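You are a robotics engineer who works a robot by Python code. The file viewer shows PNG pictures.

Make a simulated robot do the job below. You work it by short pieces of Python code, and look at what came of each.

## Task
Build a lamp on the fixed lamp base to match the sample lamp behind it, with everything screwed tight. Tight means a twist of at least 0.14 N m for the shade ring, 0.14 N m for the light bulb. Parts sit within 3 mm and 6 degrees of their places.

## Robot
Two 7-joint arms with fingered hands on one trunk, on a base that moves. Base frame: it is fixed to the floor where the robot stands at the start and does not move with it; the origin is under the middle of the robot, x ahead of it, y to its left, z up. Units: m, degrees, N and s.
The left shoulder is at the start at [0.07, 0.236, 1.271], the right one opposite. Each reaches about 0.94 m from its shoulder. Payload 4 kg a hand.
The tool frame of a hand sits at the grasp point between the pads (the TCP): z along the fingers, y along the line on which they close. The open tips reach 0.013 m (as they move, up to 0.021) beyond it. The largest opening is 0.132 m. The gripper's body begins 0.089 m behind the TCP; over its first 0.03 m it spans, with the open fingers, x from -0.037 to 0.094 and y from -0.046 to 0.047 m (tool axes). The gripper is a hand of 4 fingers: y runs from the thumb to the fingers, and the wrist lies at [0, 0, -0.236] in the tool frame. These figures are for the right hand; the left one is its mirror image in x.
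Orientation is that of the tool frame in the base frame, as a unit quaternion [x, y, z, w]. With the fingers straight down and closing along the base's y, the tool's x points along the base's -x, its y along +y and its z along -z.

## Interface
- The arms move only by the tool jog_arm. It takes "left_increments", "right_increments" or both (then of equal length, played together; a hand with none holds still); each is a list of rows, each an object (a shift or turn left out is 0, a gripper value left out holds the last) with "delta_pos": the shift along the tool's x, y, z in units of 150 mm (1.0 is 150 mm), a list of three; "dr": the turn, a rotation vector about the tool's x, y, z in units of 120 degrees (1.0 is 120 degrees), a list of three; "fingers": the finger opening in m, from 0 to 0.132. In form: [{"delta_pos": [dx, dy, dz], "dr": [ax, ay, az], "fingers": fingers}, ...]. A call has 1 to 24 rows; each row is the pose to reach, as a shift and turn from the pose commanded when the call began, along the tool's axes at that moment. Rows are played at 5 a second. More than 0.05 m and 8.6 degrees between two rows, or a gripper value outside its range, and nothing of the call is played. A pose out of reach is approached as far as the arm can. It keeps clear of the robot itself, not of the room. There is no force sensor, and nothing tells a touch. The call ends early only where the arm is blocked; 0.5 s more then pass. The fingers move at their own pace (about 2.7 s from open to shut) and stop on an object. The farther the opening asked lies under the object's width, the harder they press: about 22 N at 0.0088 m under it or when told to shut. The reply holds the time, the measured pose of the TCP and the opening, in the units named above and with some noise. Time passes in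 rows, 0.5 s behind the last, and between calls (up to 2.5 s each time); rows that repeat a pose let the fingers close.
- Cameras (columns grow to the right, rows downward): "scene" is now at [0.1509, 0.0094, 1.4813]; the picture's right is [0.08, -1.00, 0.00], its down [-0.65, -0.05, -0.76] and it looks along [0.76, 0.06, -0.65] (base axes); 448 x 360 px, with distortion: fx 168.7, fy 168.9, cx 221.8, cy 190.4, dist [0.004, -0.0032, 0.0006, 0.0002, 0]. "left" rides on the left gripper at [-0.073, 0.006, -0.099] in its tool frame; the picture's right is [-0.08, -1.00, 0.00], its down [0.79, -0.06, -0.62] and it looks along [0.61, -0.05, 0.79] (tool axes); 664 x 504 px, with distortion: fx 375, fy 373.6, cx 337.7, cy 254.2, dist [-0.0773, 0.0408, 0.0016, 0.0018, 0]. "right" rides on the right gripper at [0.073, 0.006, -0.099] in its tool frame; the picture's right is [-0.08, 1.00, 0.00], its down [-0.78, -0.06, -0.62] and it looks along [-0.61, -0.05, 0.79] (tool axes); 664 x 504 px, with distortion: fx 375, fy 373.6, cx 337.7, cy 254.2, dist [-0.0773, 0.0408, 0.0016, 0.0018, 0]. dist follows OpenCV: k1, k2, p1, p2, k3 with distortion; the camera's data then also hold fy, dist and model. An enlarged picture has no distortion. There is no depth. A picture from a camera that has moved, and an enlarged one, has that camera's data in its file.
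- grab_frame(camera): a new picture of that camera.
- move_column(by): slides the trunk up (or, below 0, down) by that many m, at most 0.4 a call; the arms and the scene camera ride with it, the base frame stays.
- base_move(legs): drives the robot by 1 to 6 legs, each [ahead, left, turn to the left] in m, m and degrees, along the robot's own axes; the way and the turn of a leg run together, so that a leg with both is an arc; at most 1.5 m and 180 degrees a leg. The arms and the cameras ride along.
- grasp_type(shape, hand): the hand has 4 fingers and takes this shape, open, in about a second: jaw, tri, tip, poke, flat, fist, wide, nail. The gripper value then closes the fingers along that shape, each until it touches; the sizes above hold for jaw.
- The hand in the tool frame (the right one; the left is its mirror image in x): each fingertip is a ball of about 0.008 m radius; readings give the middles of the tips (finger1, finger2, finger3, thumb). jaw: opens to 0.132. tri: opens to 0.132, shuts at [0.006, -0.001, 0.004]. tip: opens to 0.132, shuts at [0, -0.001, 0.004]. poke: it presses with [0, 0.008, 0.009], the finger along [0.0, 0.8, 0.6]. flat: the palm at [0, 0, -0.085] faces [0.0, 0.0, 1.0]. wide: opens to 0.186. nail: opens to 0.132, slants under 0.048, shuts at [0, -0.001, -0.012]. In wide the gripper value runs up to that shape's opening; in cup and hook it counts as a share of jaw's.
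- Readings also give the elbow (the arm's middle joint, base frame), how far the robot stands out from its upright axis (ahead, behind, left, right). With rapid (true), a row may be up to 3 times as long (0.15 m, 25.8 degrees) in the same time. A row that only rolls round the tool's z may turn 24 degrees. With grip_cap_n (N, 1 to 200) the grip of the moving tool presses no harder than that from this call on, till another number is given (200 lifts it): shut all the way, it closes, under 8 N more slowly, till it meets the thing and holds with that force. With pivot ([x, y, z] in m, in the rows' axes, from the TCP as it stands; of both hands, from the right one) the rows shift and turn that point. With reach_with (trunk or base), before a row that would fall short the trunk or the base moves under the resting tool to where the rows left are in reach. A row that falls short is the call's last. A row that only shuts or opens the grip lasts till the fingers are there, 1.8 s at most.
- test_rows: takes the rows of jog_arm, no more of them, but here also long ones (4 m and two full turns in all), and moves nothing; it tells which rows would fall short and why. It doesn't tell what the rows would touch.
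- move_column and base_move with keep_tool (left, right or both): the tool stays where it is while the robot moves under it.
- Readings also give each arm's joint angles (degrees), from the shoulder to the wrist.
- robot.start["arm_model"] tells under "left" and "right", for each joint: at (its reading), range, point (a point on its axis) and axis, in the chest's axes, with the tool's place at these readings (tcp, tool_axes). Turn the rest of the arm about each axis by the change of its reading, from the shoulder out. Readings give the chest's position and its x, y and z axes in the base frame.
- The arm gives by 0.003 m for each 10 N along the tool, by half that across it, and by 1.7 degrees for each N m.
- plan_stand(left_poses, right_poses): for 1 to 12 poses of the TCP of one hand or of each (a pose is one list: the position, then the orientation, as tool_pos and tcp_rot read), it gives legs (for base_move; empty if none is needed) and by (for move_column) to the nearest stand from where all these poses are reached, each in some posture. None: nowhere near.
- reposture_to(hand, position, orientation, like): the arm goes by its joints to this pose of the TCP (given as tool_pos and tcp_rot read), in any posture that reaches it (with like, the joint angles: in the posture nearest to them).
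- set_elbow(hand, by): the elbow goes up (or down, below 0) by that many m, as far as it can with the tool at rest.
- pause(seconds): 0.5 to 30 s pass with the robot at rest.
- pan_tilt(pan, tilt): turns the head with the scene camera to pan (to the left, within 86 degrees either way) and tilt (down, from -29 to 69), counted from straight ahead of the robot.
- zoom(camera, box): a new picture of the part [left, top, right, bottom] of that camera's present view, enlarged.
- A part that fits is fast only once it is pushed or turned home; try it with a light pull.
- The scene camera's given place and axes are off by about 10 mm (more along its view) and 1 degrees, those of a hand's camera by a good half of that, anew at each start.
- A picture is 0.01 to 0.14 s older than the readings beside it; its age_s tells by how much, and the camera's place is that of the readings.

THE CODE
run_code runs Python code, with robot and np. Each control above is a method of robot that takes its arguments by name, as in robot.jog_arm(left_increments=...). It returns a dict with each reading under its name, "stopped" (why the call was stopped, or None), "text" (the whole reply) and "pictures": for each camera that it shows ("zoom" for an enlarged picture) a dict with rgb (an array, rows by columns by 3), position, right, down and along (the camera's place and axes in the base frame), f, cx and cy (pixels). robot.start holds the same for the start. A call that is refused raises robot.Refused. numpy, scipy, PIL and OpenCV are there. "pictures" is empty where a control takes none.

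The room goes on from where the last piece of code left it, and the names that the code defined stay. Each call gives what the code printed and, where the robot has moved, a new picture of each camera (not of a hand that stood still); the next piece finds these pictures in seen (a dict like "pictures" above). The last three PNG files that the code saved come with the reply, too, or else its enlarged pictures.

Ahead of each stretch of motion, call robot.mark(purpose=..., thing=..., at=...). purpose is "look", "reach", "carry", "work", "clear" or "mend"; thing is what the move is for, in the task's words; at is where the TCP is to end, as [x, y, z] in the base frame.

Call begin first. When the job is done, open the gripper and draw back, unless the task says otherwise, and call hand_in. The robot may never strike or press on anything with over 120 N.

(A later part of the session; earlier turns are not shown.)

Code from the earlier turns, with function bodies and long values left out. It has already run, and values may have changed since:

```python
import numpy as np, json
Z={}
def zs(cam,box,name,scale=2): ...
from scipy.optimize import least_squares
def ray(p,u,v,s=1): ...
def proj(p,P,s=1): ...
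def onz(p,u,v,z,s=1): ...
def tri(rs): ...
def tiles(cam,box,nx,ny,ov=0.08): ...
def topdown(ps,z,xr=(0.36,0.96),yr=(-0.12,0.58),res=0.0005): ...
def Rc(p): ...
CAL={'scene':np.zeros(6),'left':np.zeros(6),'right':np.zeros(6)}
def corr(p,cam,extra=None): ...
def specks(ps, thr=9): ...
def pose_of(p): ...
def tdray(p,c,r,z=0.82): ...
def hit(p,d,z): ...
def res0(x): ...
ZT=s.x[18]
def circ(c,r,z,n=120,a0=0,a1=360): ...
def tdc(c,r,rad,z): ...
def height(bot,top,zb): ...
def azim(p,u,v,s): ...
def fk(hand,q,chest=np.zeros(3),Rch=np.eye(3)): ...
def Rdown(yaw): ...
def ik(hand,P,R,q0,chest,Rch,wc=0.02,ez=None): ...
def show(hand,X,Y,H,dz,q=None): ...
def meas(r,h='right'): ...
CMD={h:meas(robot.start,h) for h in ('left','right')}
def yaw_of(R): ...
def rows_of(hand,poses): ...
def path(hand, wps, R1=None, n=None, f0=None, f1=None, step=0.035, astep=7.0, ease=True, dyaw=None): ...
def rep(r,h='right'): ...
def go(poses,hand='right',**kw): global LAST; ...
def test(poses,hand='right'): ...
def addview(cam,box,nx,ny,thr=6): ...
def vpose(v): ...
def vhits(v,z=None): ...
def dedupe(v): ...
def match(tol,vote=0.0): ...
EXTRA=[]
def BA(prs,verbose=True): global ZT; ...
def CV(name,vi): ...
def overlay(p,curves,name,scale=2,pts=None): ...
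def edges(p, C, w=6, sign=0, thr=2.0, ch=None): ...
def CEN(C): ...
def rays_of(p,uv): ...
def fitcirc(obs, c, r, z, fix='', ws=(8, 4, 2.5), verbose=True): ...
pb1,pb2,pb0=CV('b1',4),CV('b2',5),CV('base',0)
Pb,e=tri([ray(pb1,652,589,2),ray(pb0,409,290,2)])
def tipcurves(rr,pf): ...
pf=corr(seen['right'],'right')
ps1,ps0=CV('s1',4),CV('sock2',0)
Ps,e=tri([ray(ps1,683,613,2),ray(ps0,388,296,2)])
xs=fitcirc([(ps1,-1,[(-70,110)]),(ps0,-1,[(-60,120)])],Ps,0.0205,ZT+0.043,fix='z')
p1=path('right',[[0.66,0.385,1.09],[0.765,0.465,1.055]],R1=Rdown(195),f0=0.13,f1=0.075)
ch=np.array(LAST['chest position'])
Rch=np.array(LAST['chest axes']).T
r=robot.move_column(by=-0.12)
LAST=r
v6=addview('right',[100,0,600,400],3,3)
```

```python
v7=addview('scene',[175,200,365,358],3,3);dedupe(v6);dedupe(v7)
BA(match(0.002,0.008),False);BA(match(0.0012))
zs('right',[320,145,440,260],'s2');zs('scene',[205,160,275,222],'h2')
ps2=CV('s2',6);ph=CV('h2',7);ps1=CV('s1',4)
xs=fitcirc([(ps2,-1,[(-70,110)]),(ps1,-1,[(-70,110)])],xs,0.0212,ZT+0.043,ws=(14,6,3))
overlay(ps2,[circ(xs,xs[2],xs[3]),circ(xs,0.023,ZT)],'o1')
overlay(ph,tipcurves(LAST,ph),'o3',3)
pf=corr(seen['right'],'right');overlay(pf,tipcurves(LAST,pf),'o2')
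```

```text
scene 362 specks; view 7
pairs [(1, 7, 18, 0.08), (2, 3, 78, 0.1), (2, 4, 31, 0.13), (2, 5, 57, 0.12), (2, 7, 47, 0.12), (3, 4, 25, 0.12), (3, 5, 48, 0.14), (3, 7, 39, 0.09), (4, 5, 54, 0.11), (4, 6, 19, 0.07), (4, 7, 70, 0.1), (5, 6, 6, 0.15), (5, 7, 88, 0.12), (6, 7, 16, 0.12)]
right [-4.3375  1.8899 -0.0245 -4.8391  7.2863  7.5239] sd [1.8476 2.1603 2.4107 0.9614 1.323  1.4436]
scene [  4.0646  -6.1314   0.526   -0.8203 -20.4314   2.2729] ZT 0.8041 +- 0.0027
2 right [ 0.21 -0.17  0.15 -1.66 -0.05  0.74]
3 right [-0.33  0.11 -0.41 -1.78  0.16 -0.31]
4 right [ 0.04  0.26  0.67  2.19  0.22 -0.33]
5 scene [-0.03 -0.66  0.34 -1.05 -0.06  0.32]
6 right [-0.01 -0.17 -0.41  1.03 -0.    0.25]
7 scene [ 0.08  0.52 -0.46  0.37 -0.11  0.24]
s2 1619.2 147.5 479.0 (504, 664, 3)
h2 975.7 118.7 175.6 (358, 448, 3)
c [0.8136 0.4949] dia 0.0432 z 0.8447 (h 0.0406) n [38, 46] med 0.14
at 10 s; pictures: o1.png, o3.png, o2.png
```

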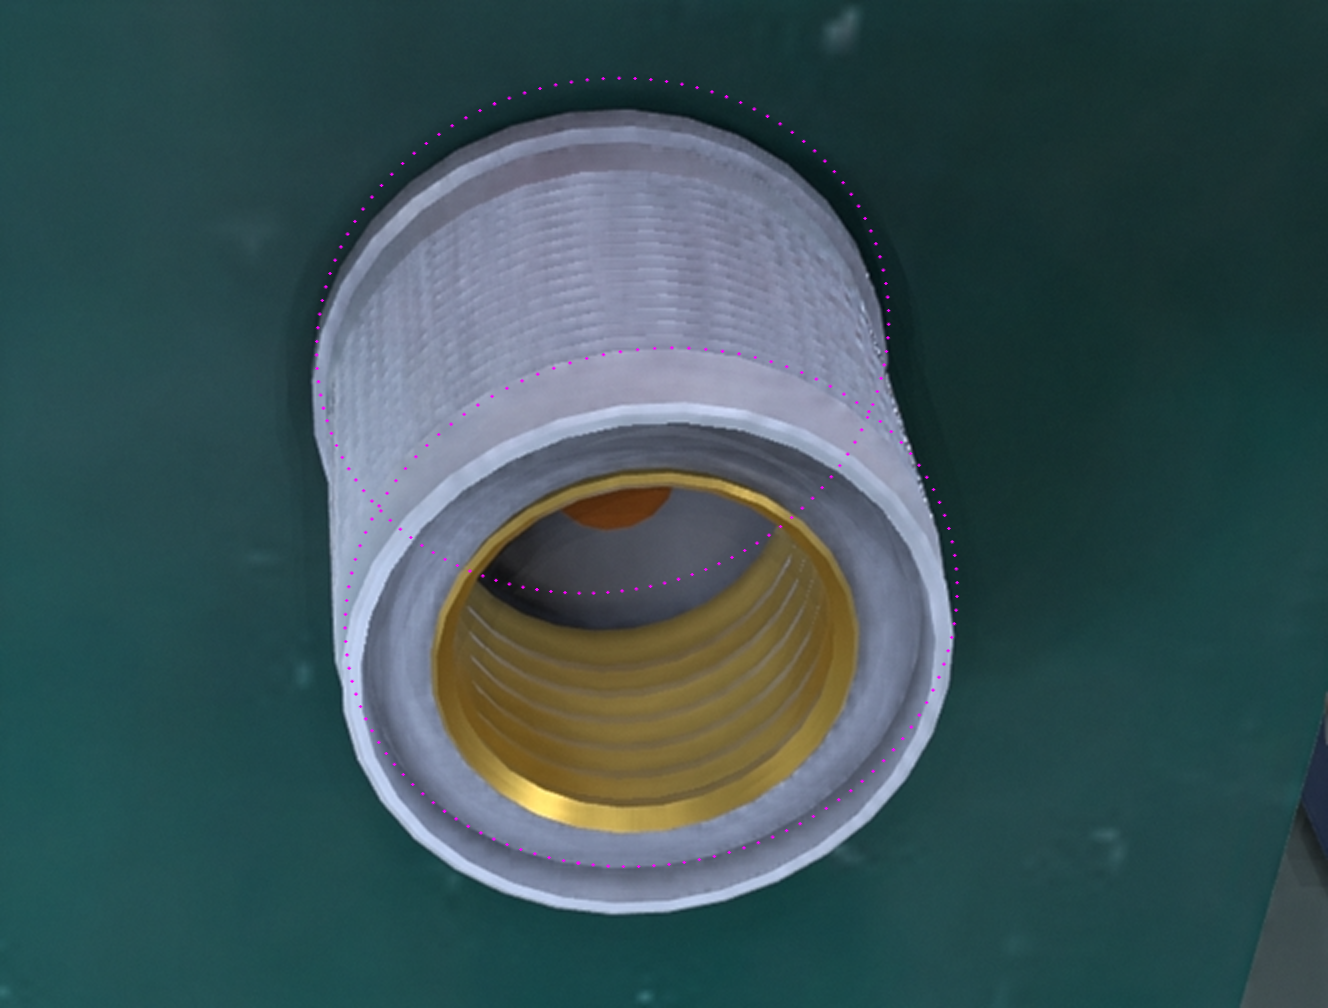

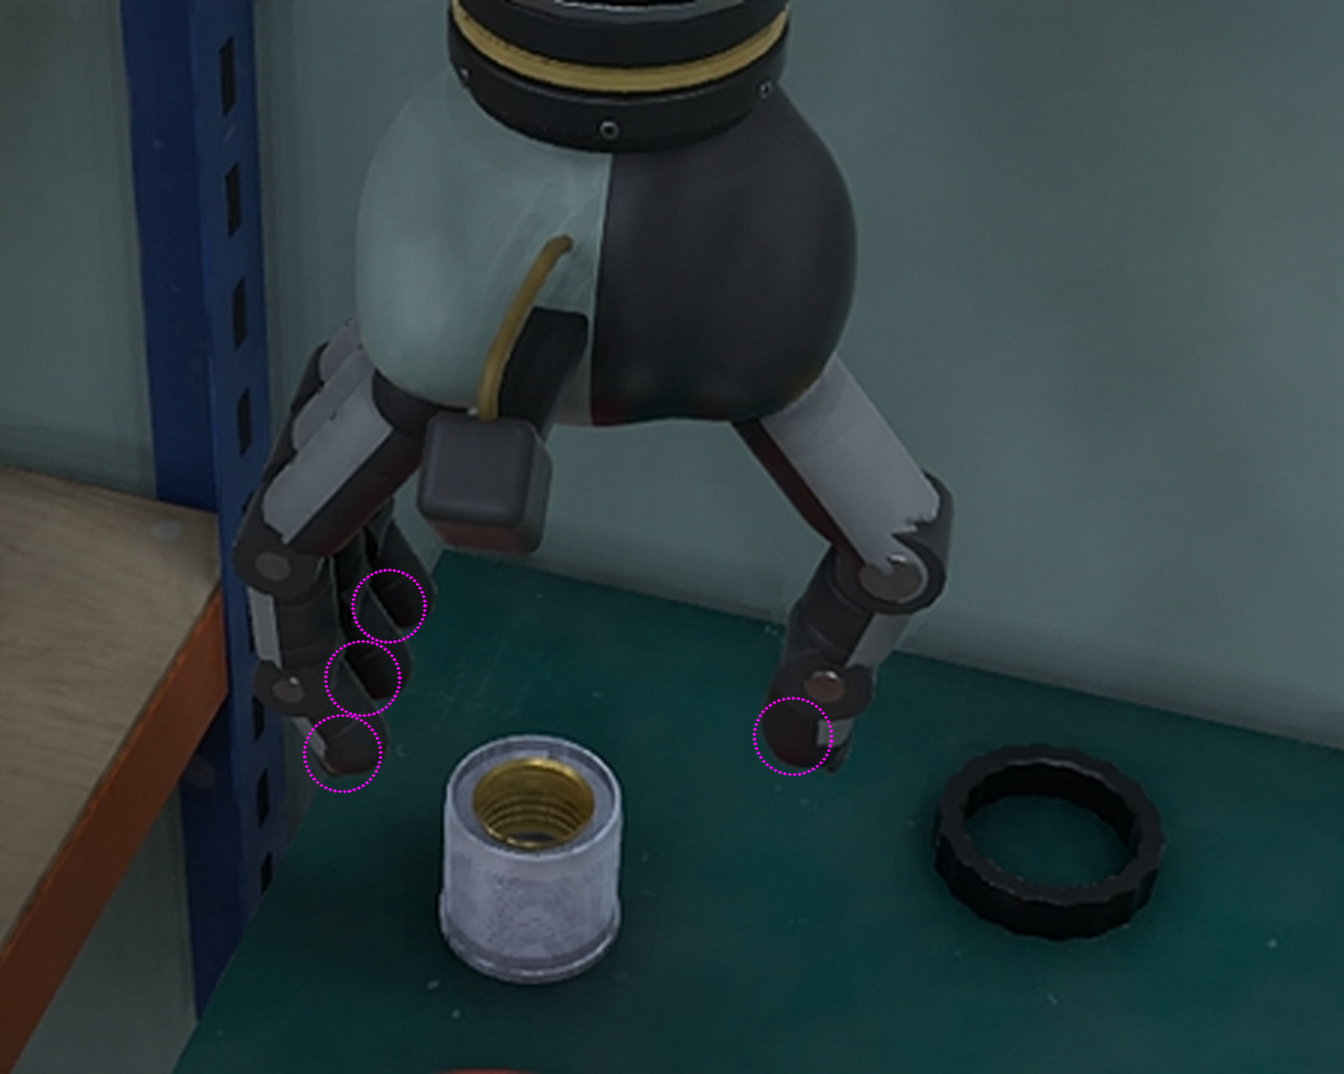

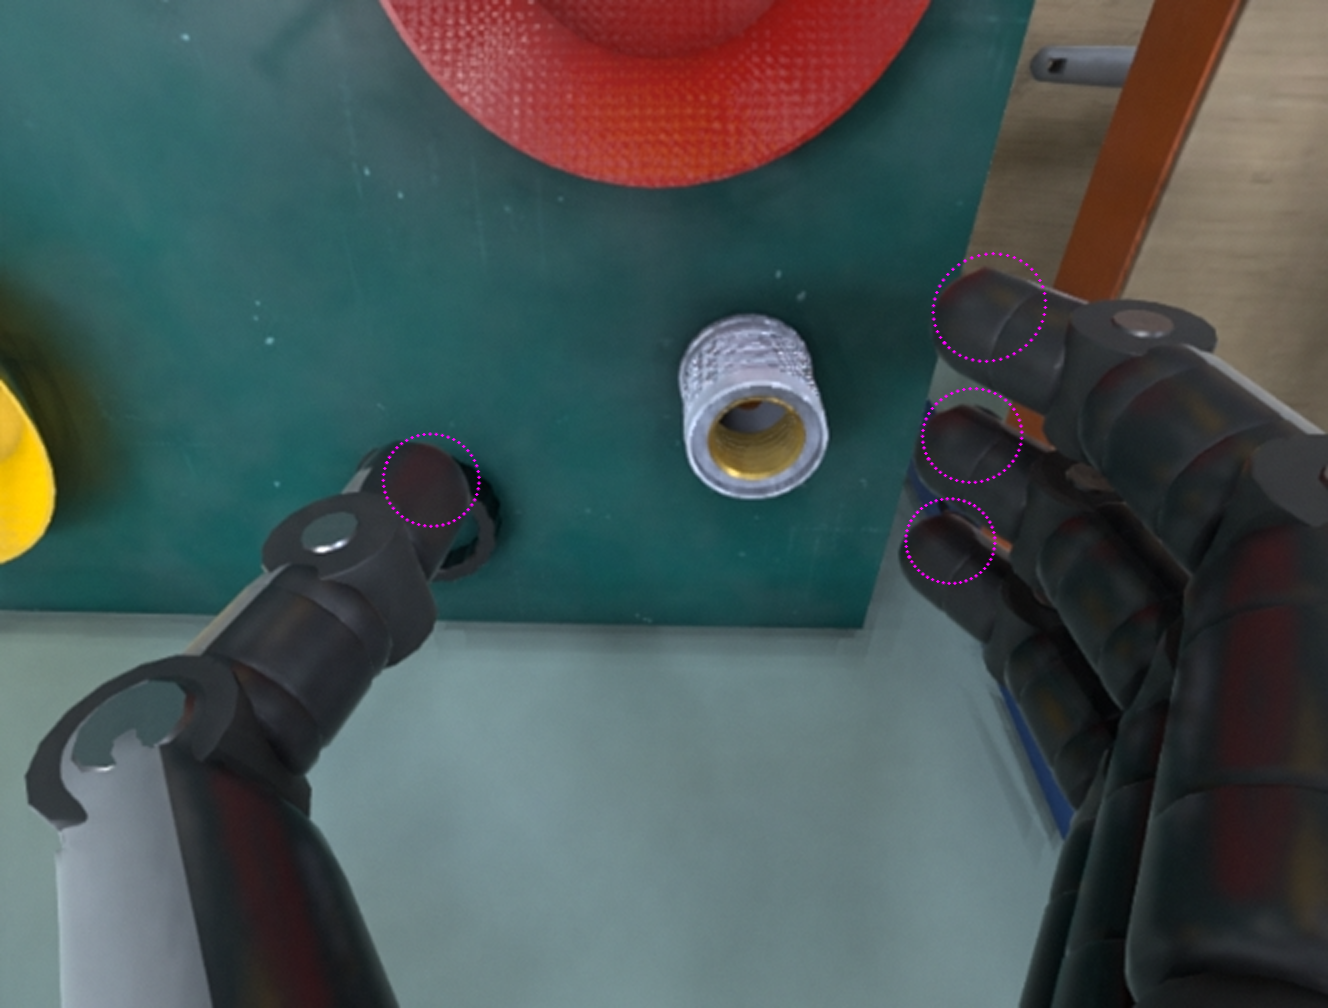

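```python
EXTRA[:]=[lambda: np.array([(CAL['right'][0]+0.0027)/0.0007])]
BA(match(0.0012))
ps2=CV('s2',6);ps1=CV('s1',4)
g=onz(ps2,650,655,ZT+0.043,2)
xs=fitcirc([(ps2,-1,[(-70,110)]),(ps1,-1,[(-70,110)])],g,0.0212,ZT+0.043,ws=(6,3),fix='z')
overlay(ps2,[circ(xs,xs[2],xs[3]),circ(xs,0.023,ZT)],'o1',1)
def basefit(verbose=True):
    pb1,pb2,pb0=CV('b1',4),CV('b2',5),CV('base',0);Pb,e=tri([ray(pb1,652,589,2),ray(pb0,409,290,2)])
    return fitcirc([(pb1,1),(pb2,1),(pb0,1)],Pb,0.025,ZT+0.029,ws=(2.5,2),verbose=verbose)
xb=basefit()
print(robot.test_rows(right_increments=[{'delta_pos':[0,0,0]}])['text'],CMD['right'][0])
```

```text
pairs [(1, 7, 18, 0.08), (2, 3, 78, 0.1), (2, 4, 30, 0.12), (2, 5, 57, 0.12), (2, 7, 47, 0.12), (3, 4, 25, 0.12), (3, 5, 48, 0.14), (3, 7, 39, 0.09), (4, 5, 54, 0.11), (4, 6, 19, 0.08), (4, 7, 70, 0.1), (5, 6, 6, 0.15), (5, 7, 88, 0.12), (6, 7, 16, 0.11)]
right [-2.9016  1.9486 -0.0199 -4.8885  7.6945  6.9256] sd [0.6546 2.16   2.4107 0.961  1.2164 1.2598]
scene [  2.8726  -6.2692   0.8877  -0.7345 -20.9682   1.7519] ZT 0.8043 +- 0.0027
2 right [ 0.19 -0.2   0.14 -1.66 -0.03  0.74]
3 right [-0.39  0.11 -0.4  -1.78  0.16 -0.31]
4 right [-0.04  0.37  0.81  2.12  0.19 -0.38]
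5 scene [-0.02 -0.67  0.39 -1.03 -0.06  0.3 ]
6 right [ 0.02 -0.23 -0.56  1.09  0.04  0.26]
7 scene [ 0.1   0.45 -0.44  0.38 -0.12  0.23]
c [0.8158 0.4967] dia 0.0431 z 0.8473 (h 0.0430) n [72, 72] med 0.10
c [0.5855 0.2453] dia 0.0503 z 0.8339 (h 0.0296) n [131, 131, 140] med 0.05
every row is in reach
right fingertips at the last pose, as now bent (base frame): [[0.734, 0.502, 0.933], [0.756, 0.508, 0.933], [0.778, 0.514, 0.933], [0.78, 0.419, 0.935]] [0.765 0.465 0.935]
at 10 s; pictures: scene, o1.png
```

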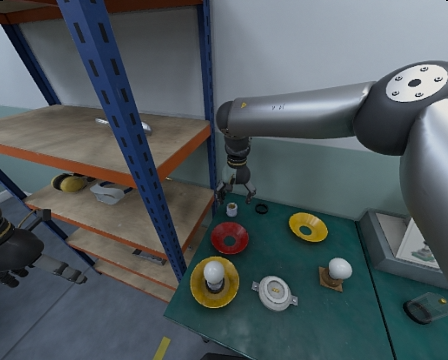

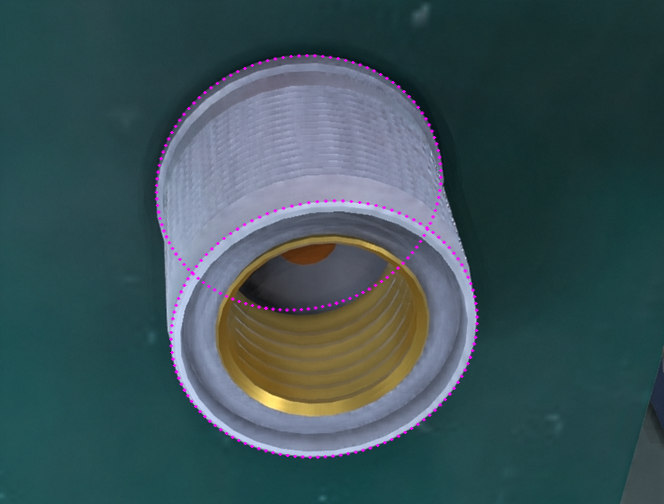

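```python
CMD['right']=(np.array([0.7672,0.4643,0.9378]),Rdown(195.05))
Rg=Rdown(195);G=np.array([xs[0],xs[1],ZT+0.035])+0.001*Rg[:,1]
ps_=path('right',[G+[-0.008,-0.005,0.05],G+[0,0,0.022],G],R1=Rg,f0=0.075,f1=0.06,n=8)
ps_+=[(G,Rg,0.0)]
print(test(ps_))
robot.mark(purpose='reach',thing='lamp socket',at=[float(x) for x in G])
r=go(ps_);print(r['right_fingertips'])
```

```text
every row is in reach
right fingertips at the last pose, as now bent (base frame): [[0.783, 0.536, 0.834], [0.805, 0.542, 0.834], [0.827, 0.548, 0.834], [0.829, 0.453, 0.836]]
t 13.5 stopped None P [0.817  0.4975 0.8389] err [ 1.4276 -0.1388 -0.3647] yaw -164.9 z [ 0.002   0.0003 -1.    ] gap 0.036 q [103.4, -15.1, -137.2, 41.9, -61.1, 45.1, 71.5] elbow [0.6268, 0.2594, 1.205]
[[0.0233, 0.0207, 0.0055], [-0.0003, 0.0288, 0.0046], [-0.023, 0.0197, 0.004], [0.0, -0.0311, 0.004]]
at 13 s; pictures: scene, right
```

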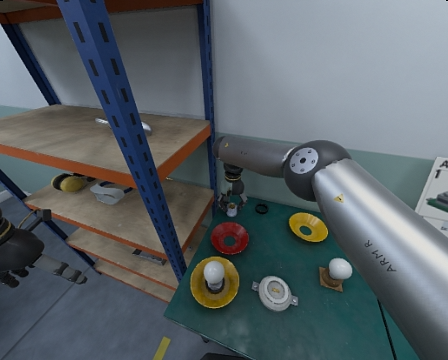

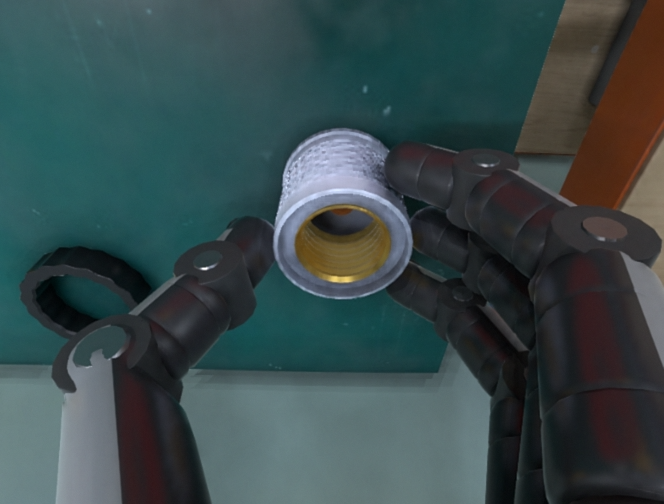

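```python
v8=addview('right',[0,0,560,380],3,3);dedupe(v8)
BA(match(0.002,0.006),False);BA(match(0.0012))
zs('right',[235,115,455,310],'s3');zs('right',[5,230,175,360],'r2')
ps3=CV('s3',8)
g=onz(ps3,655,670,ZT+0.043,2)
xs3=fitcirc([(ps3,-1,[(-60,90)])],g,0.0213,ZT+0.043,ws=(14,6,3),fix='z')
overlay(ps3,[circ(xs3,xs3[2],xs3[3]),circ(xs3,0.023,ZT)],'o1',2)
P,R=meas(LAST);print('in hand',R.T@(np.r_[xs3[:2],xs3[3]]-P))
print('cam nominal in tool',R.T@(Z['s3']['position']-P))
```

```text
right 33 specks; view 8
pairs [(2, 5, 57, 0.12), (2, 7, 47, 0.12), (3, 4, 25, 0.12), (3, 5, 48, 0.14), (3, 7, 39, 0.09), (4, 5, 54, 0.11), (4, 6, 19, 0.08), (4, 7, 70, 0.1), (4, 8, 7, 0.1), (5, 6, 6, 0.16), (5, 7, 88, 0.12), (6, 7, 16, 0.11), (6, 8, 9, 0.08), (7, 8, 4, 0.13)]
right [-2.8665  2.4185  0.4425 -4.9849  8.4205  6.43  ] sd [0.6485 2.0834 2.3628 0.9301 1.0891 1.0957]
scene [  2.9953  -6.7158   1.2296  -0.7981 -21.6827   1.4035] ZT 0.8040 +- 0.0027
3 right [-0.38  0.12 -0.38 -1.64  0.03 -0.37]
4 right [ 0.03  0.39  0.72  2.32  0.12 -0.35]
5 scene [-0.04 -0.71  0.35 -1.03 -0.07  0.33]
6 right [ 0.37 -0.29 -0.57  1.33  0.21  0.3 ]
7 scene [ 0.03  0.47 -0.44  0.37 -0.1   0.22]
8 right [-0.45  0.01  0.07 -0.7   0.18  0.02]
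s3 951.6 313.6 361.1 (504, 664, 3)
r2 1370.3 1268.0 98.5 (504, 664, 3)
c [0.8163 0.4979] dia 0.0433 z 0.8470 (h 0.0430) n [59] med 0.04
in hand [ 0.0005  0.0006 -0.0081]
cam nominal in tool [ 0.0736  0.0072 -0.0994]
at 13 s; pictures: s3.png, r2.png, o1.png
```

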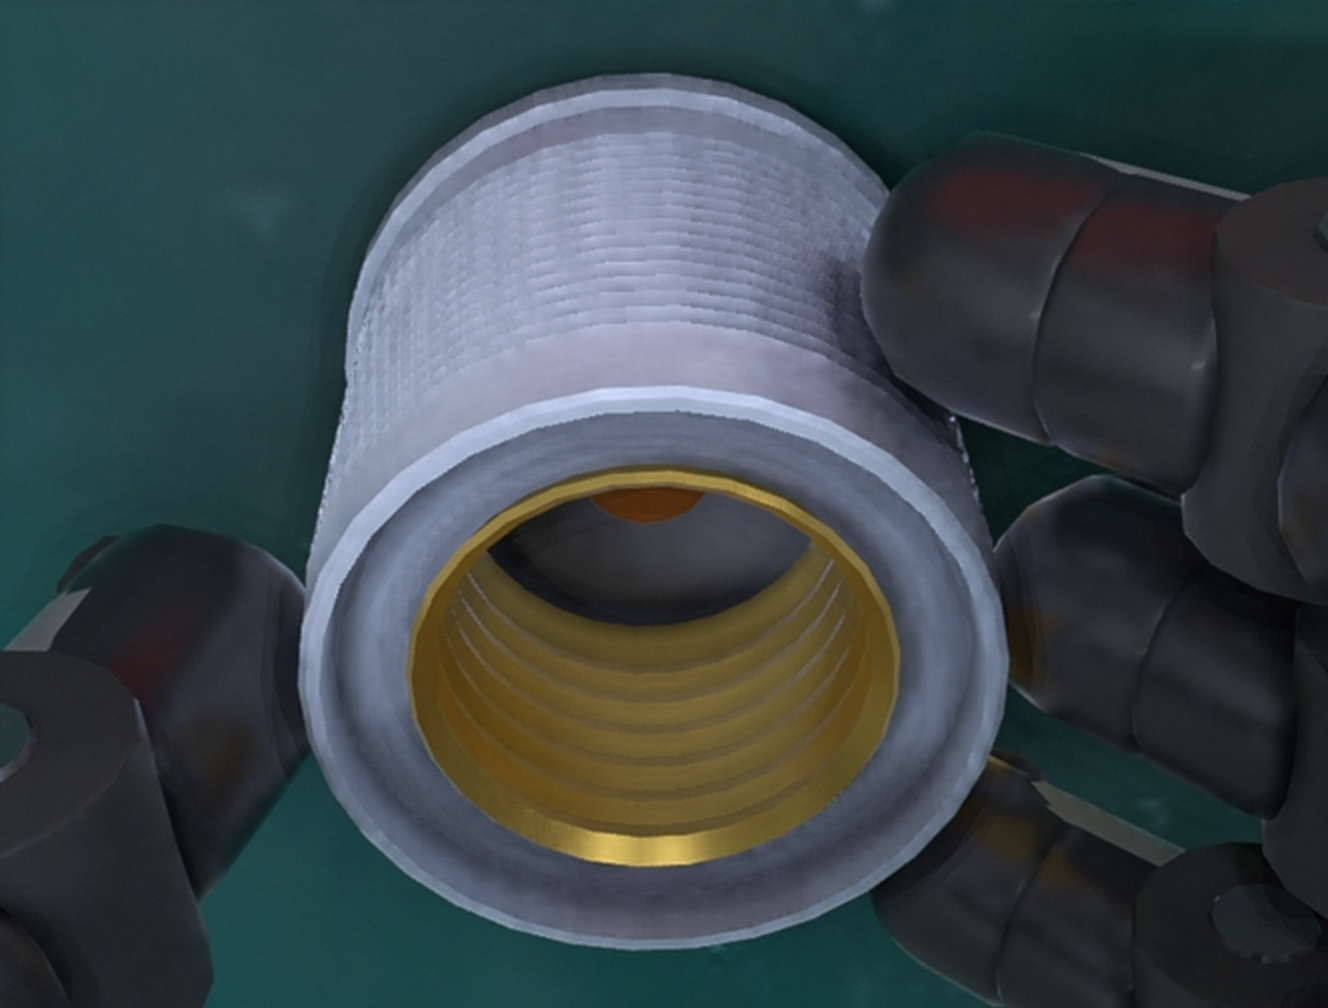

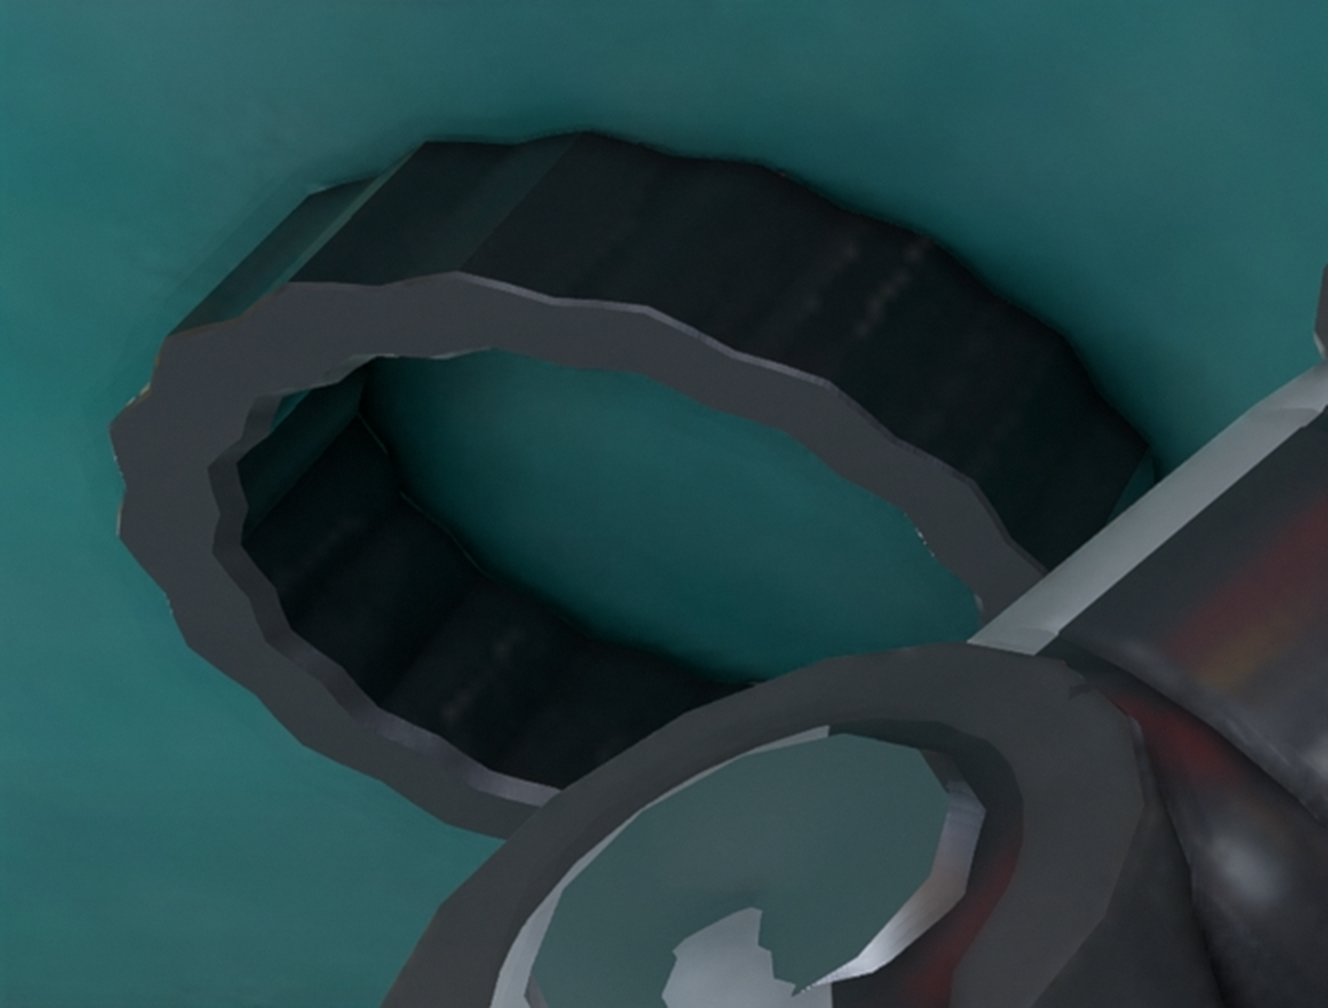

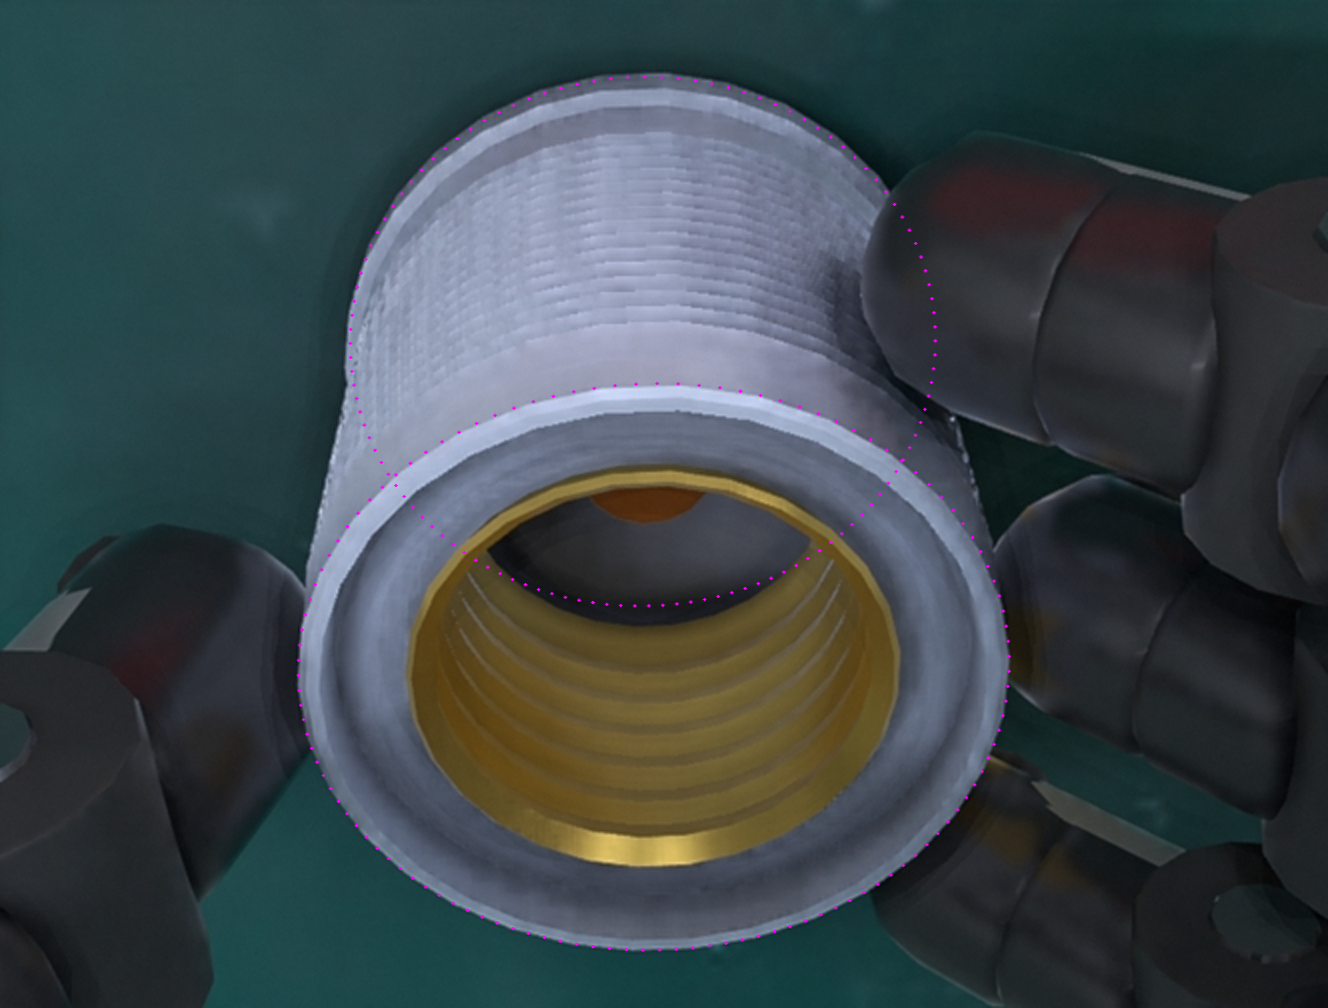

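```python
# socket in the camera's frame, for later
def camframe(p): return np.array(p['position']),Rc(p)
o,Rcam=camframe(ps3);SOCK_top_c=Rcam.T@(np.r_[xs3[:2],ZT+0.043]-o);SOCK_bot_c=Rcam.T@(np.r_[xs3[:2],ZT]-o)
xb=basefit()
CMD['right']=(CMD['right'][0]+[0.0006,0,-0.0002],CMD['right'][1])
R1=Rdown(245);H=np.array([xb[0],xb[1],ZT+0.035+0.030+0.014])+0.001*R1[:,1]
P0=CMD['right'][0]
pc_=path('right',[P0+[-0.004,-0.004,0.04],P0+[-0.05,-0.06,0.08],H+[0.05,0.05,0.035],H+[0.004,0.004,0.012],H],R1=R1,n=16)
print(test(pc_))
robot.mark(purpose='carry',thing='lamp socket',at=[float(xb[0]),float(xb[1]),float(ZT+0.057)])
r=go(pc_);print(r['right_fingertips'])
```

```text
c [0.5861 0.2458] dia 0.0503 z 0.8337 (h 0.0296) n [130, 130, 140] med 0.06
every row is in reach
right fingertips at the last pose, as now bent (base frame): [[0.557, 0.235, 0.877], [0.559, 0.259, 0.877], [0.577, 0.276, 0.877], [0.613, 0.234, 0.878]]
t 17.7 stopped None P [0.5855 0.2457 0.882 ] err [ 0.2975 -0.48   -1.0294] yaw -115.1 z [ 0.0006  0.0028 -1.    ] gap 0.0291 q [125.7, 29.0, -119.2, 138.4, -60.3, 13.0, 62.9] elbow [0.6716, 0.002, 1.3244]
[[0.0224, 0.0166, 0.007], [0.0008, 0.0272, 0.005], [-0.0233, 0.0139, 0.005], [0.0003, -0.028, 0.003]]
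at 18 s; pictures: scene, right
```

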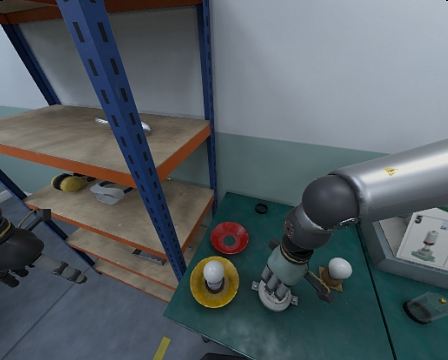

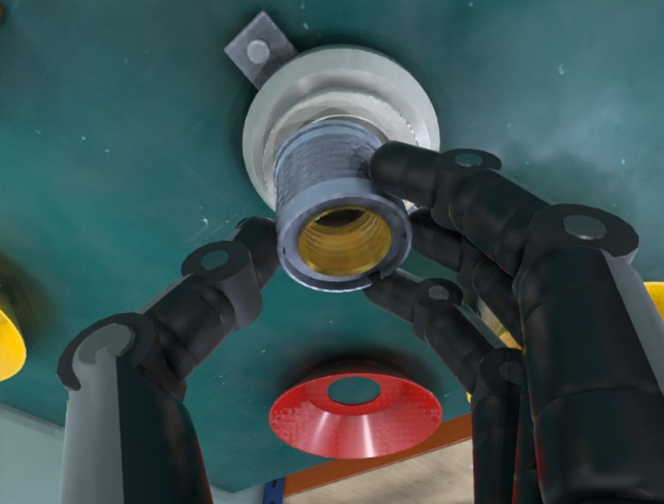

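```python
v9=addview('right',[0,0,664,420],4,3);dedupe(v9)
BA(match(0.002,0.008),False);BA(match(0.0012))
xb=basefit()
zs('right',[230,90,460,305],'s4')
ps4=CV('s4',9);o,Rcam=camframe(ps4)
top=o+Rcam@SOCK_top_c;bot=o+Rcam@SOCK_bot_c
def circ3(c,ax,r,n=120,a0=0,a1=360):
    ax=ax/np.linalg.norm(ax);u=np.array([1.,0,0])-ax*ax[0];u/=np.linalg.norm(u);w=np.cross(ax,u);a=np.radians(np.linspace(a0,a1,n))
    return c+r*(np.outer(np.cos(a),u)+np.outer(np.sin(a),w))
overlay(ps4,[circ3(top,top-bot,0.02165),circ3(bot,top-bot,0.023),circ(xb,xb[2],xb[3])],'o1')
```

```text
right 78 specks; view 9
pairs [(3, 9, 8, 0.12), (4, 5, 54, 0.11), (4, 6, 19, 0.08), (4, 7, 70, 0.1), (4, 8, 7, 0.1), (4, 9, 17, 0.06), (5, 6, 6, 0.16), (5, 7, 88, 0.12), (5, 9, 19, 0.12), (6, 7, 16, 0.11), (6, 8, 9, 0.08), (6, 9, 4, 0.13), (7, 8, 4, 0.11), (7, 9, 23, 0.07)]
right [-2.4555  1.6176 -0.4399 -5.3988  8.1373  6.4388] sd [0.4848 1.7223 2.1307 0.7928 0.9416 0.9655]
scene [  2.2819  -5.9405   0.5687  -0.5143 -21.613    1.3085] ZT 0.8041 +- 0.0027
4 right [ 0.25  0.36  1.02  2.45  0.38 -0.41]
5 scene [-0.13 -0.71  0.36 -0.99 -0.1   0.31]
6 right [ 0.41 -0.32 -0.4   1.42  0.55  0.26]
7 scene [-0.03  0.42 -0.39  0.39 -0.13  0.21]
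8 right [-0.38  0.    0.24 -0.64  0.38 -0.02]
9 right [ 0.01  0.22 -1.01 -0.84 -1.    0.2 ]
c [0.585  0.2461] dia 0.0503 z 0.8338 (h 0.0296) n [131, 130, 140] med 0.05
s4 860.2 315.5 386.6 (504, 664, 3)
at 18 s; pictures: s4.png, o1.png
```

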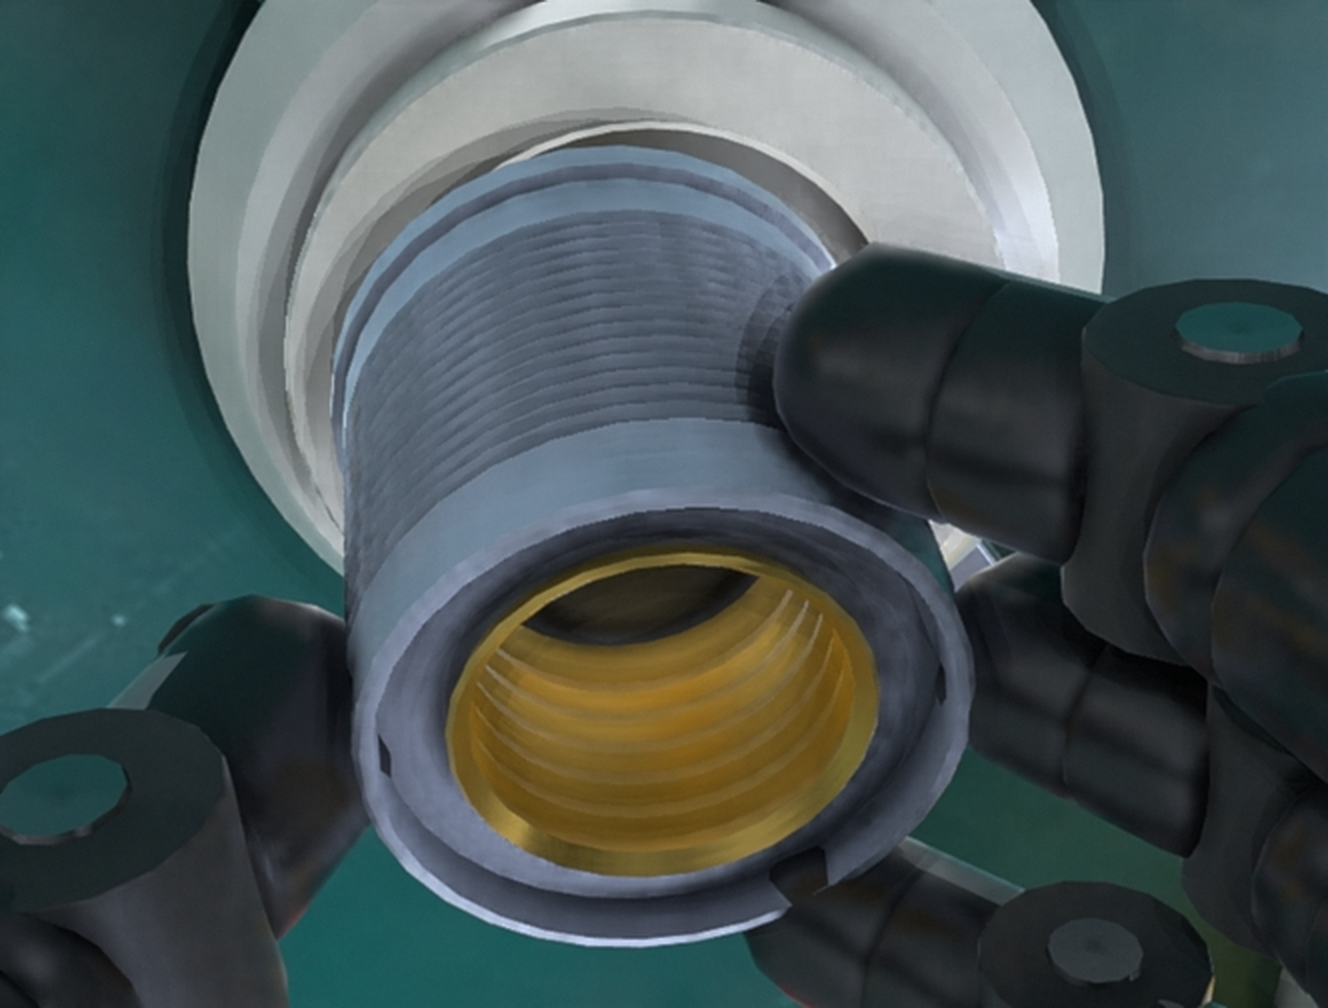

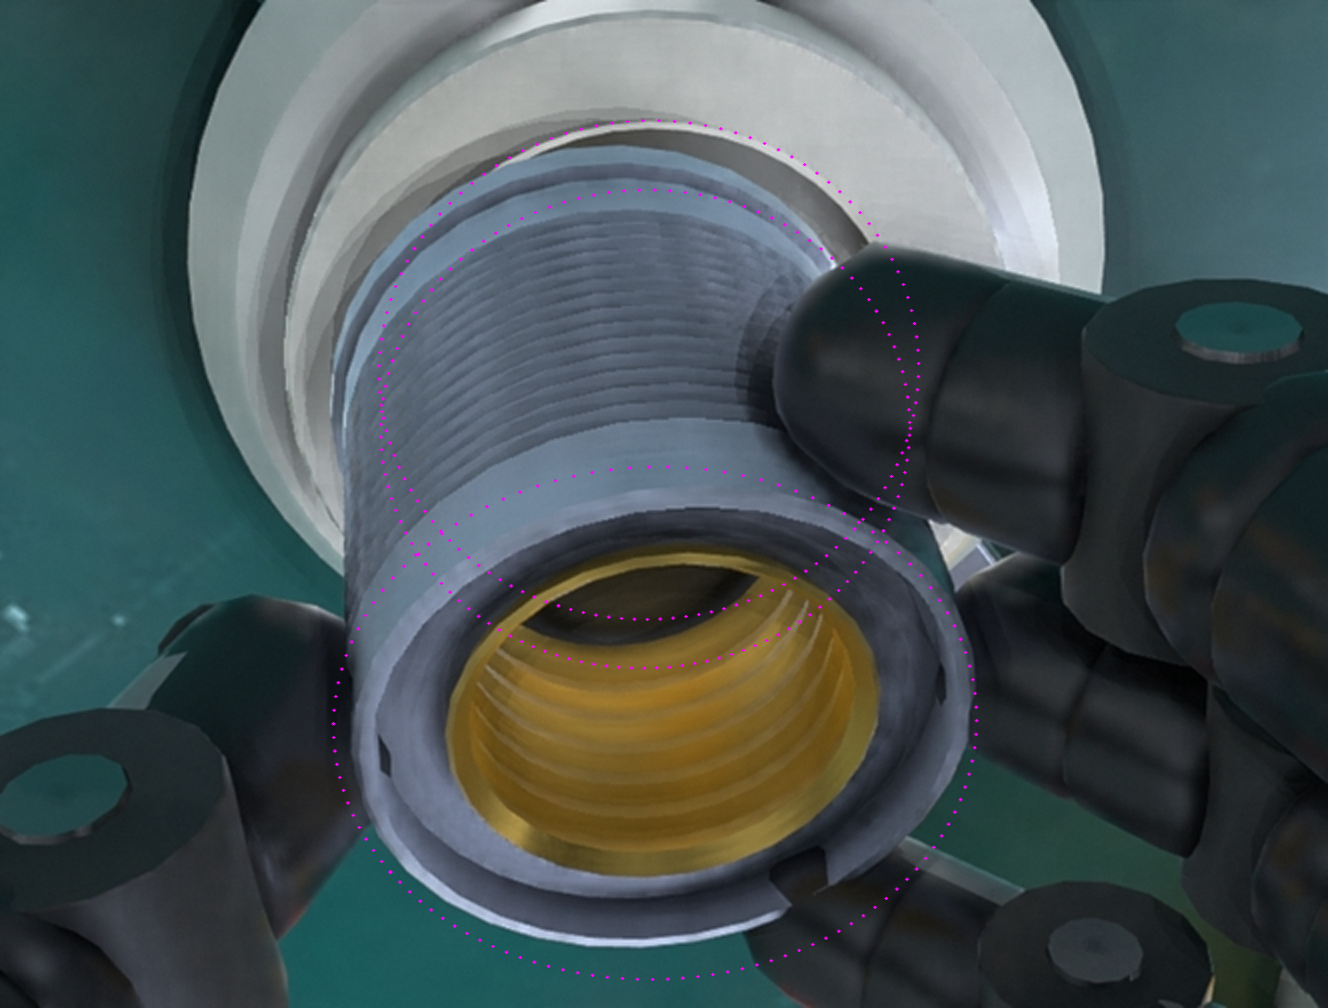

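```python
def fitpose(p,c,ax,feats,ws=(10,5,2.5),verbose=True,prior=None):
    # feats: (radius, offset along the axis, sign, arcs, channel); fits centre and axis in one picture or several
    ps=p if isinstance(p,list) else [p];fs=feats if isinstance(p,list) else [feats]
    x=np.r_[c,ax[0]/ax[2],ax[1]/ax[2]]
    AX=lambda x: np.array([x[3],x[4],1])/np.linalg.norm([x[3],x[4],1])
    for w in ws:
        E=[]
        for q,F in zip(ps,fs):
            for f in F:
                uv=np.concatenate([edges(q,circ3(x[:3]+f[1]*AX(x),AX(x),f[0],max(8,int((a1-a0)/2.5)),a0,a1),w,f[2],thr=1.0,ch=f[4] if len(f)>4 else None) for a0,a1 in f[3]])
                E.append((q['position'],rays_of(q,uv),f[0],f[1]))
        def fn(x):
            a=AX(x);out=[]
            for o,D,r_,h in E:
                cc=x[:3]+h*a;t=((cc-o)@a)/(D@a);out.append(np.linalg.norm(o+D*t[:,None]-cc,axis=1)-r_)
            out=np.concatenate(out)*1000
            return out if prior is None else np.r_[out,prior(x)]
        s=least_squares(fn,x,loss='cauchy',f_scale=0.15,x_scale=[.001]*3+[.02]*2);x=s.x
    if verbose: print('c',x[:3],'axis',AX(x),'tilt %.1f'%np.degrees(np.arccos(AX(x)[2])),'n',[len(e[1]) for e in E],'med %.2f'%np.median(np.abs(s.fun)))
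    return x[:3],AX(x)
def fitpts(p,c,ax,sets,s=2):
    x=np.r_[c,ax[0]/ax[2],ax[1]/ax[2]];AX=lambda x: np.array([x[3],x[4],1])/np.linalg.norm([x[3],x[4],1])
    def fn(x):
        a=AX(x);out=[];o=p['position']
        for r_,h,uv in sets:
            D=rays_of(p,(np.array(uv,float)+0.5)/s-0.5);cc=x[:3]+h*a;t=((cc-o)@a)/(D@a);out.append(np.linalg.norm(o+D*t[:,None]-cc,axis=1)-r_)
        return np.concatenate(out)*1000
    q=least_squares(fn,x,x_scale=[.001]*3+[.02]*2);print('pts fit',q.x[:3],AX(q.x),'tilt %.1f'%np.degrees(np.arccos(AX(q.x)[2])),'rms %.2f'%q.fun.std());return q.x[:3],AX(q.x)
ps3=CV('s3',8);YB=(0.5,0.5,-1)
c3,a3=fitpose(ps3,np.r_[xs3[:2],ZT+0.043],np.array([0,0,1.]),[(0.02165,0,-1,[(-60,90)]),(0.023,-0.043,-1,[(150,260)])],ws=(8,4,2))
xbr=fitcirc([(ps3,-1,None,YB)],c3,0.015,c3[2]-0.002,fix='xy',ws=(14,8,3,2))
BR=(xbr[2],xbr[3]-c3[2]);print('brass',BR)
c4,a4=fitpts(ps4,top,top-bot,[(0.02165,0,[(352,730),(973,690),(630,946),(690,488),(420,870),(900,835),(460,560)]),(0.023,-0.043,[(615,147),(333,385),(450,200),(780,205)])])
c4,a4=fitpose(ps4,c4,a4,[(0.02165,0,-1,[(70,160)]),(BR[0],BR[1],-1,[(0,360)],YB),(0.023,-0.043,0,[(190,290)])],ws=(5,3,2))
overlay(ps4,[circ3(c4,a4,0.02165),circ3(c4-0.043*a4,a4,0.023),circ3(c4+BR[1]*a4,a4,BR[0])],'o1')
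P,R=meas(LAST);print('top in tool',R.T@(c4-P),'axis in tool',R.T@a4,'bottom',c4-0.043*a4,'base',xb)
```

```text
c [0.8188 0.4991 0.8447] axis [0.0581 0.0174 0.9982] tilt 3.5 n [60, 41] med 0.04
c [0.8188 0.4991] dia 0.0321 z 0.8406 (h 0.0365) n [131] med 0.09
brass (np.float64(0.016032441537783194), np.float64(-0.004079978801320938))
pts fit [0.5851 0.2468 0.8866] [-0.0405  0.1497  0.9879] tilt 8.9 rms 0.23
c [0.5846 0.2468 0.8864] axis [-0.0494  0.1601  0.9859] tilt 9.6 n [19, 53, 37] med 0.07
top in tool [-0.0007  0.0013 -0.0044] axis in tool [-0.1268  0.1132 -0.9855] bottom [0.5867 0.2399 0.844 ] base [0.585  0.2461 0.0251 0.8338]
at 18 s; pictures: o1.png
```

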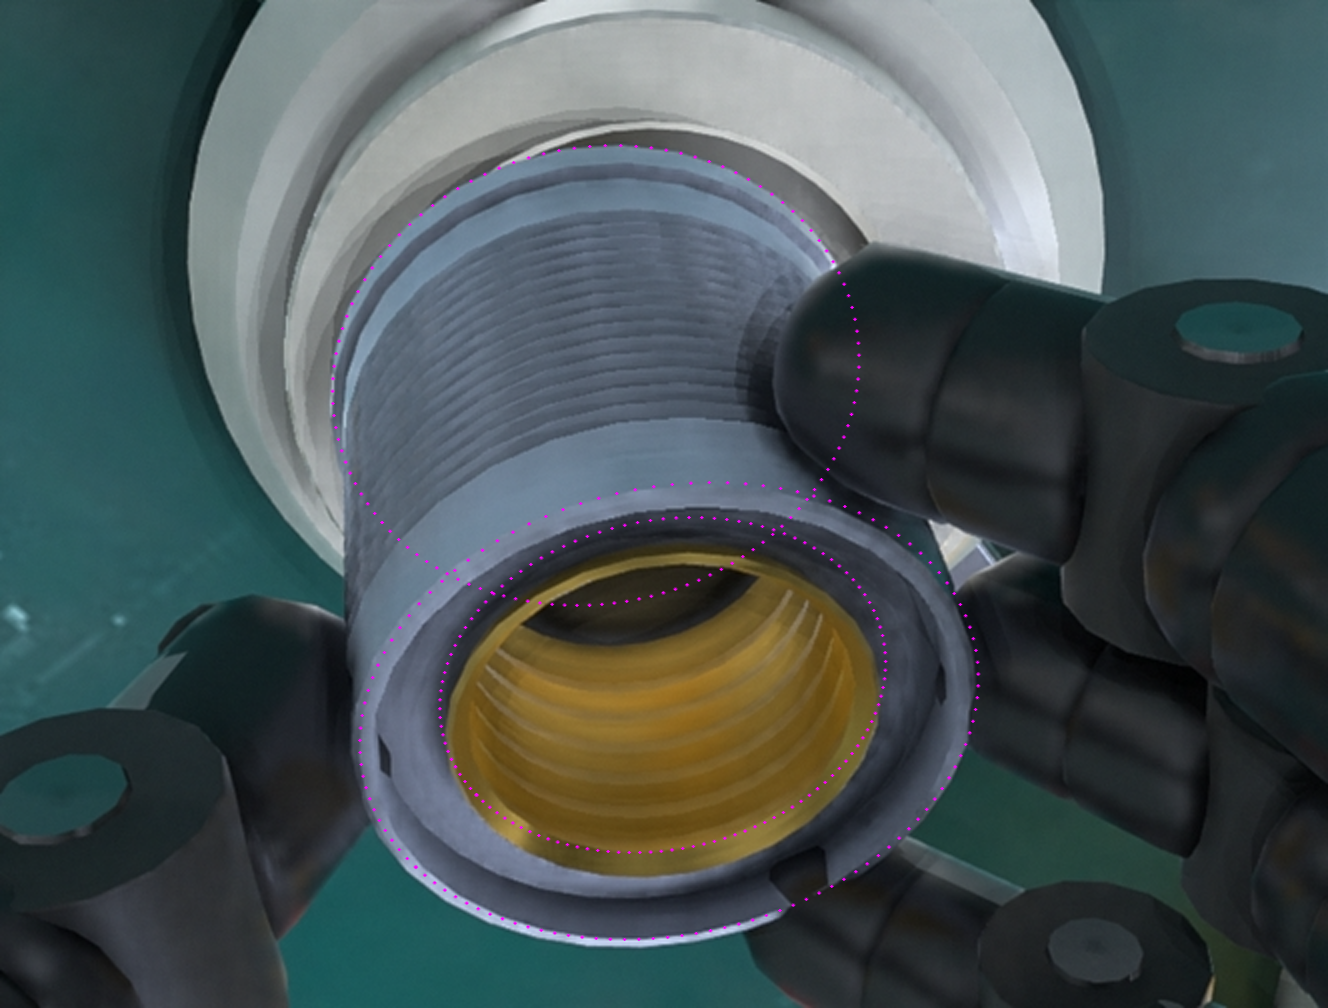

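```python
ps2=CV('s2',6);ps1=CV('s1',4)
g,_=tri([ray(ps2,645,652,2),ray(ps1,683,600,2)]);print(g)
xbr=fitcirc([(ps2,-1,None,YB),(ps1,-1,None,YB)],g,0.0148,g[2],ws=(10,5,2))
xfl=fitcirc([(ps2,-1,[(130,290)]),(ps1,-1,[(130,290)])],xbr,0.023,ZT,fix='xyz',ws=(4,2))
xtp=fitcirc([(ps2,-1,[(-70,100)]),(ps1,-1,[(-70,100)])],xbr,0.0215,ZT+0.043,fix='xy',ws=(6,3,2))
overlay(ps2,[circ(xbr,xbr[2],xbr[3]),circ(xbr,xfl[2],xfl[3]),circ(xbr,xtp[2],xtp[3])],'o2',1)
SM=dict(top=xtp[2],L=xtp[3]-ZT,fl=xfl[2],br=xbr[2],bh=xbr[3]-xtp[3]);print(SM)
def sockfeat(yaw,tarcs=None): return [(SM['top'],0,-1,tarcs or [(yaw-180-60,yaw-180+60)]),(SM['br'],SM['bh'],-1,[(0,360)],YB),(SM['fl'],-SM['L'],0,[(yaw-60,yaw+45)])]
def sockdraw(p,c,a,n='o1',s=2): overlay(p,[circ3(c,a,SM['top']),circ3(c-SM['L']*a,a,SM['fl']),circ3(c+SM['bh']*a,a,SM['br'])],n,s)
c3,a3=fitpose(ps3,np.r_[xs3[:2],ZT+0.043],np.array([0,0,1.]),sockfeat(195),ws=(8,4,2))
c4,a4=fitpts(ps4,c4,a4,[(SM['top'],0,[(352,730),(973,690),(630,946),(420,870),(900,835)]),(SM['fl'],-SM['L'],[(615,147),(333,385),(450,200),(780,205)]),(SM['br'],SM['bh'],[(446,735),(878,700),(690,548),(640,877)])])
c4,a4=fitpose(ps4,c4,a4,sockfeat(245,[(60,140)]),ws=(4,3,2));sockdraw(ps4,c4,a4)
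P,R=meas(LAST);print('top in tool',R.T@(c4-P),'axis in tool',R.T@a4,'bottom',c4-SM['L']*a4,'base',xb)
```

```text
[0.814  0.4972 0.8465]
c [0.8144 0.4972] dia 0.0302 z 0.8467 (h 0.0426) n [144, 120] med 0.07
c [0.8144 0.4972] dia 0.0448 z 0.8041 (h 0.0000) n [45, 35] med 0.13
c [0.8144 0.4972] dia 0.0429 z 0.8484 (h 0.0443) n [68, 67] med 0.00
{'top': np.float64(0.02144631583638393), 'L': np.float64(0.044252467462825185), 'fl': np.float64(0.022376253799600936), 'br': np.float64(0.015107151860352807), 'bh': np.float64(-0.0016320486251408806)}
c [0.815  0.4981 0.8473] axis [-0.0192 -0.0068  0.9998] tilt 1.2 n [48, 144, 32] med 0.06
pts fit [0.5845 0.2459 0.8877] [-0.0528  0.1391  0.9889] tilt 8.6 rms 0.26
c [0.5845 0.2457 0.8883] axis [-0.04    0.1447  0.9887] tilt 8.6 n [27, 141, 39] med 0.06
top in tool [ 0.0004  0.0009 -0.0063] axis in tool [-0.1169  0.0981 -0.9883] bottom [0.5863 0.2393 0.8446] base [0.585  0.2461 0.0251 0.8338]
at 18 s; pictures: o2.png, o1.png
```

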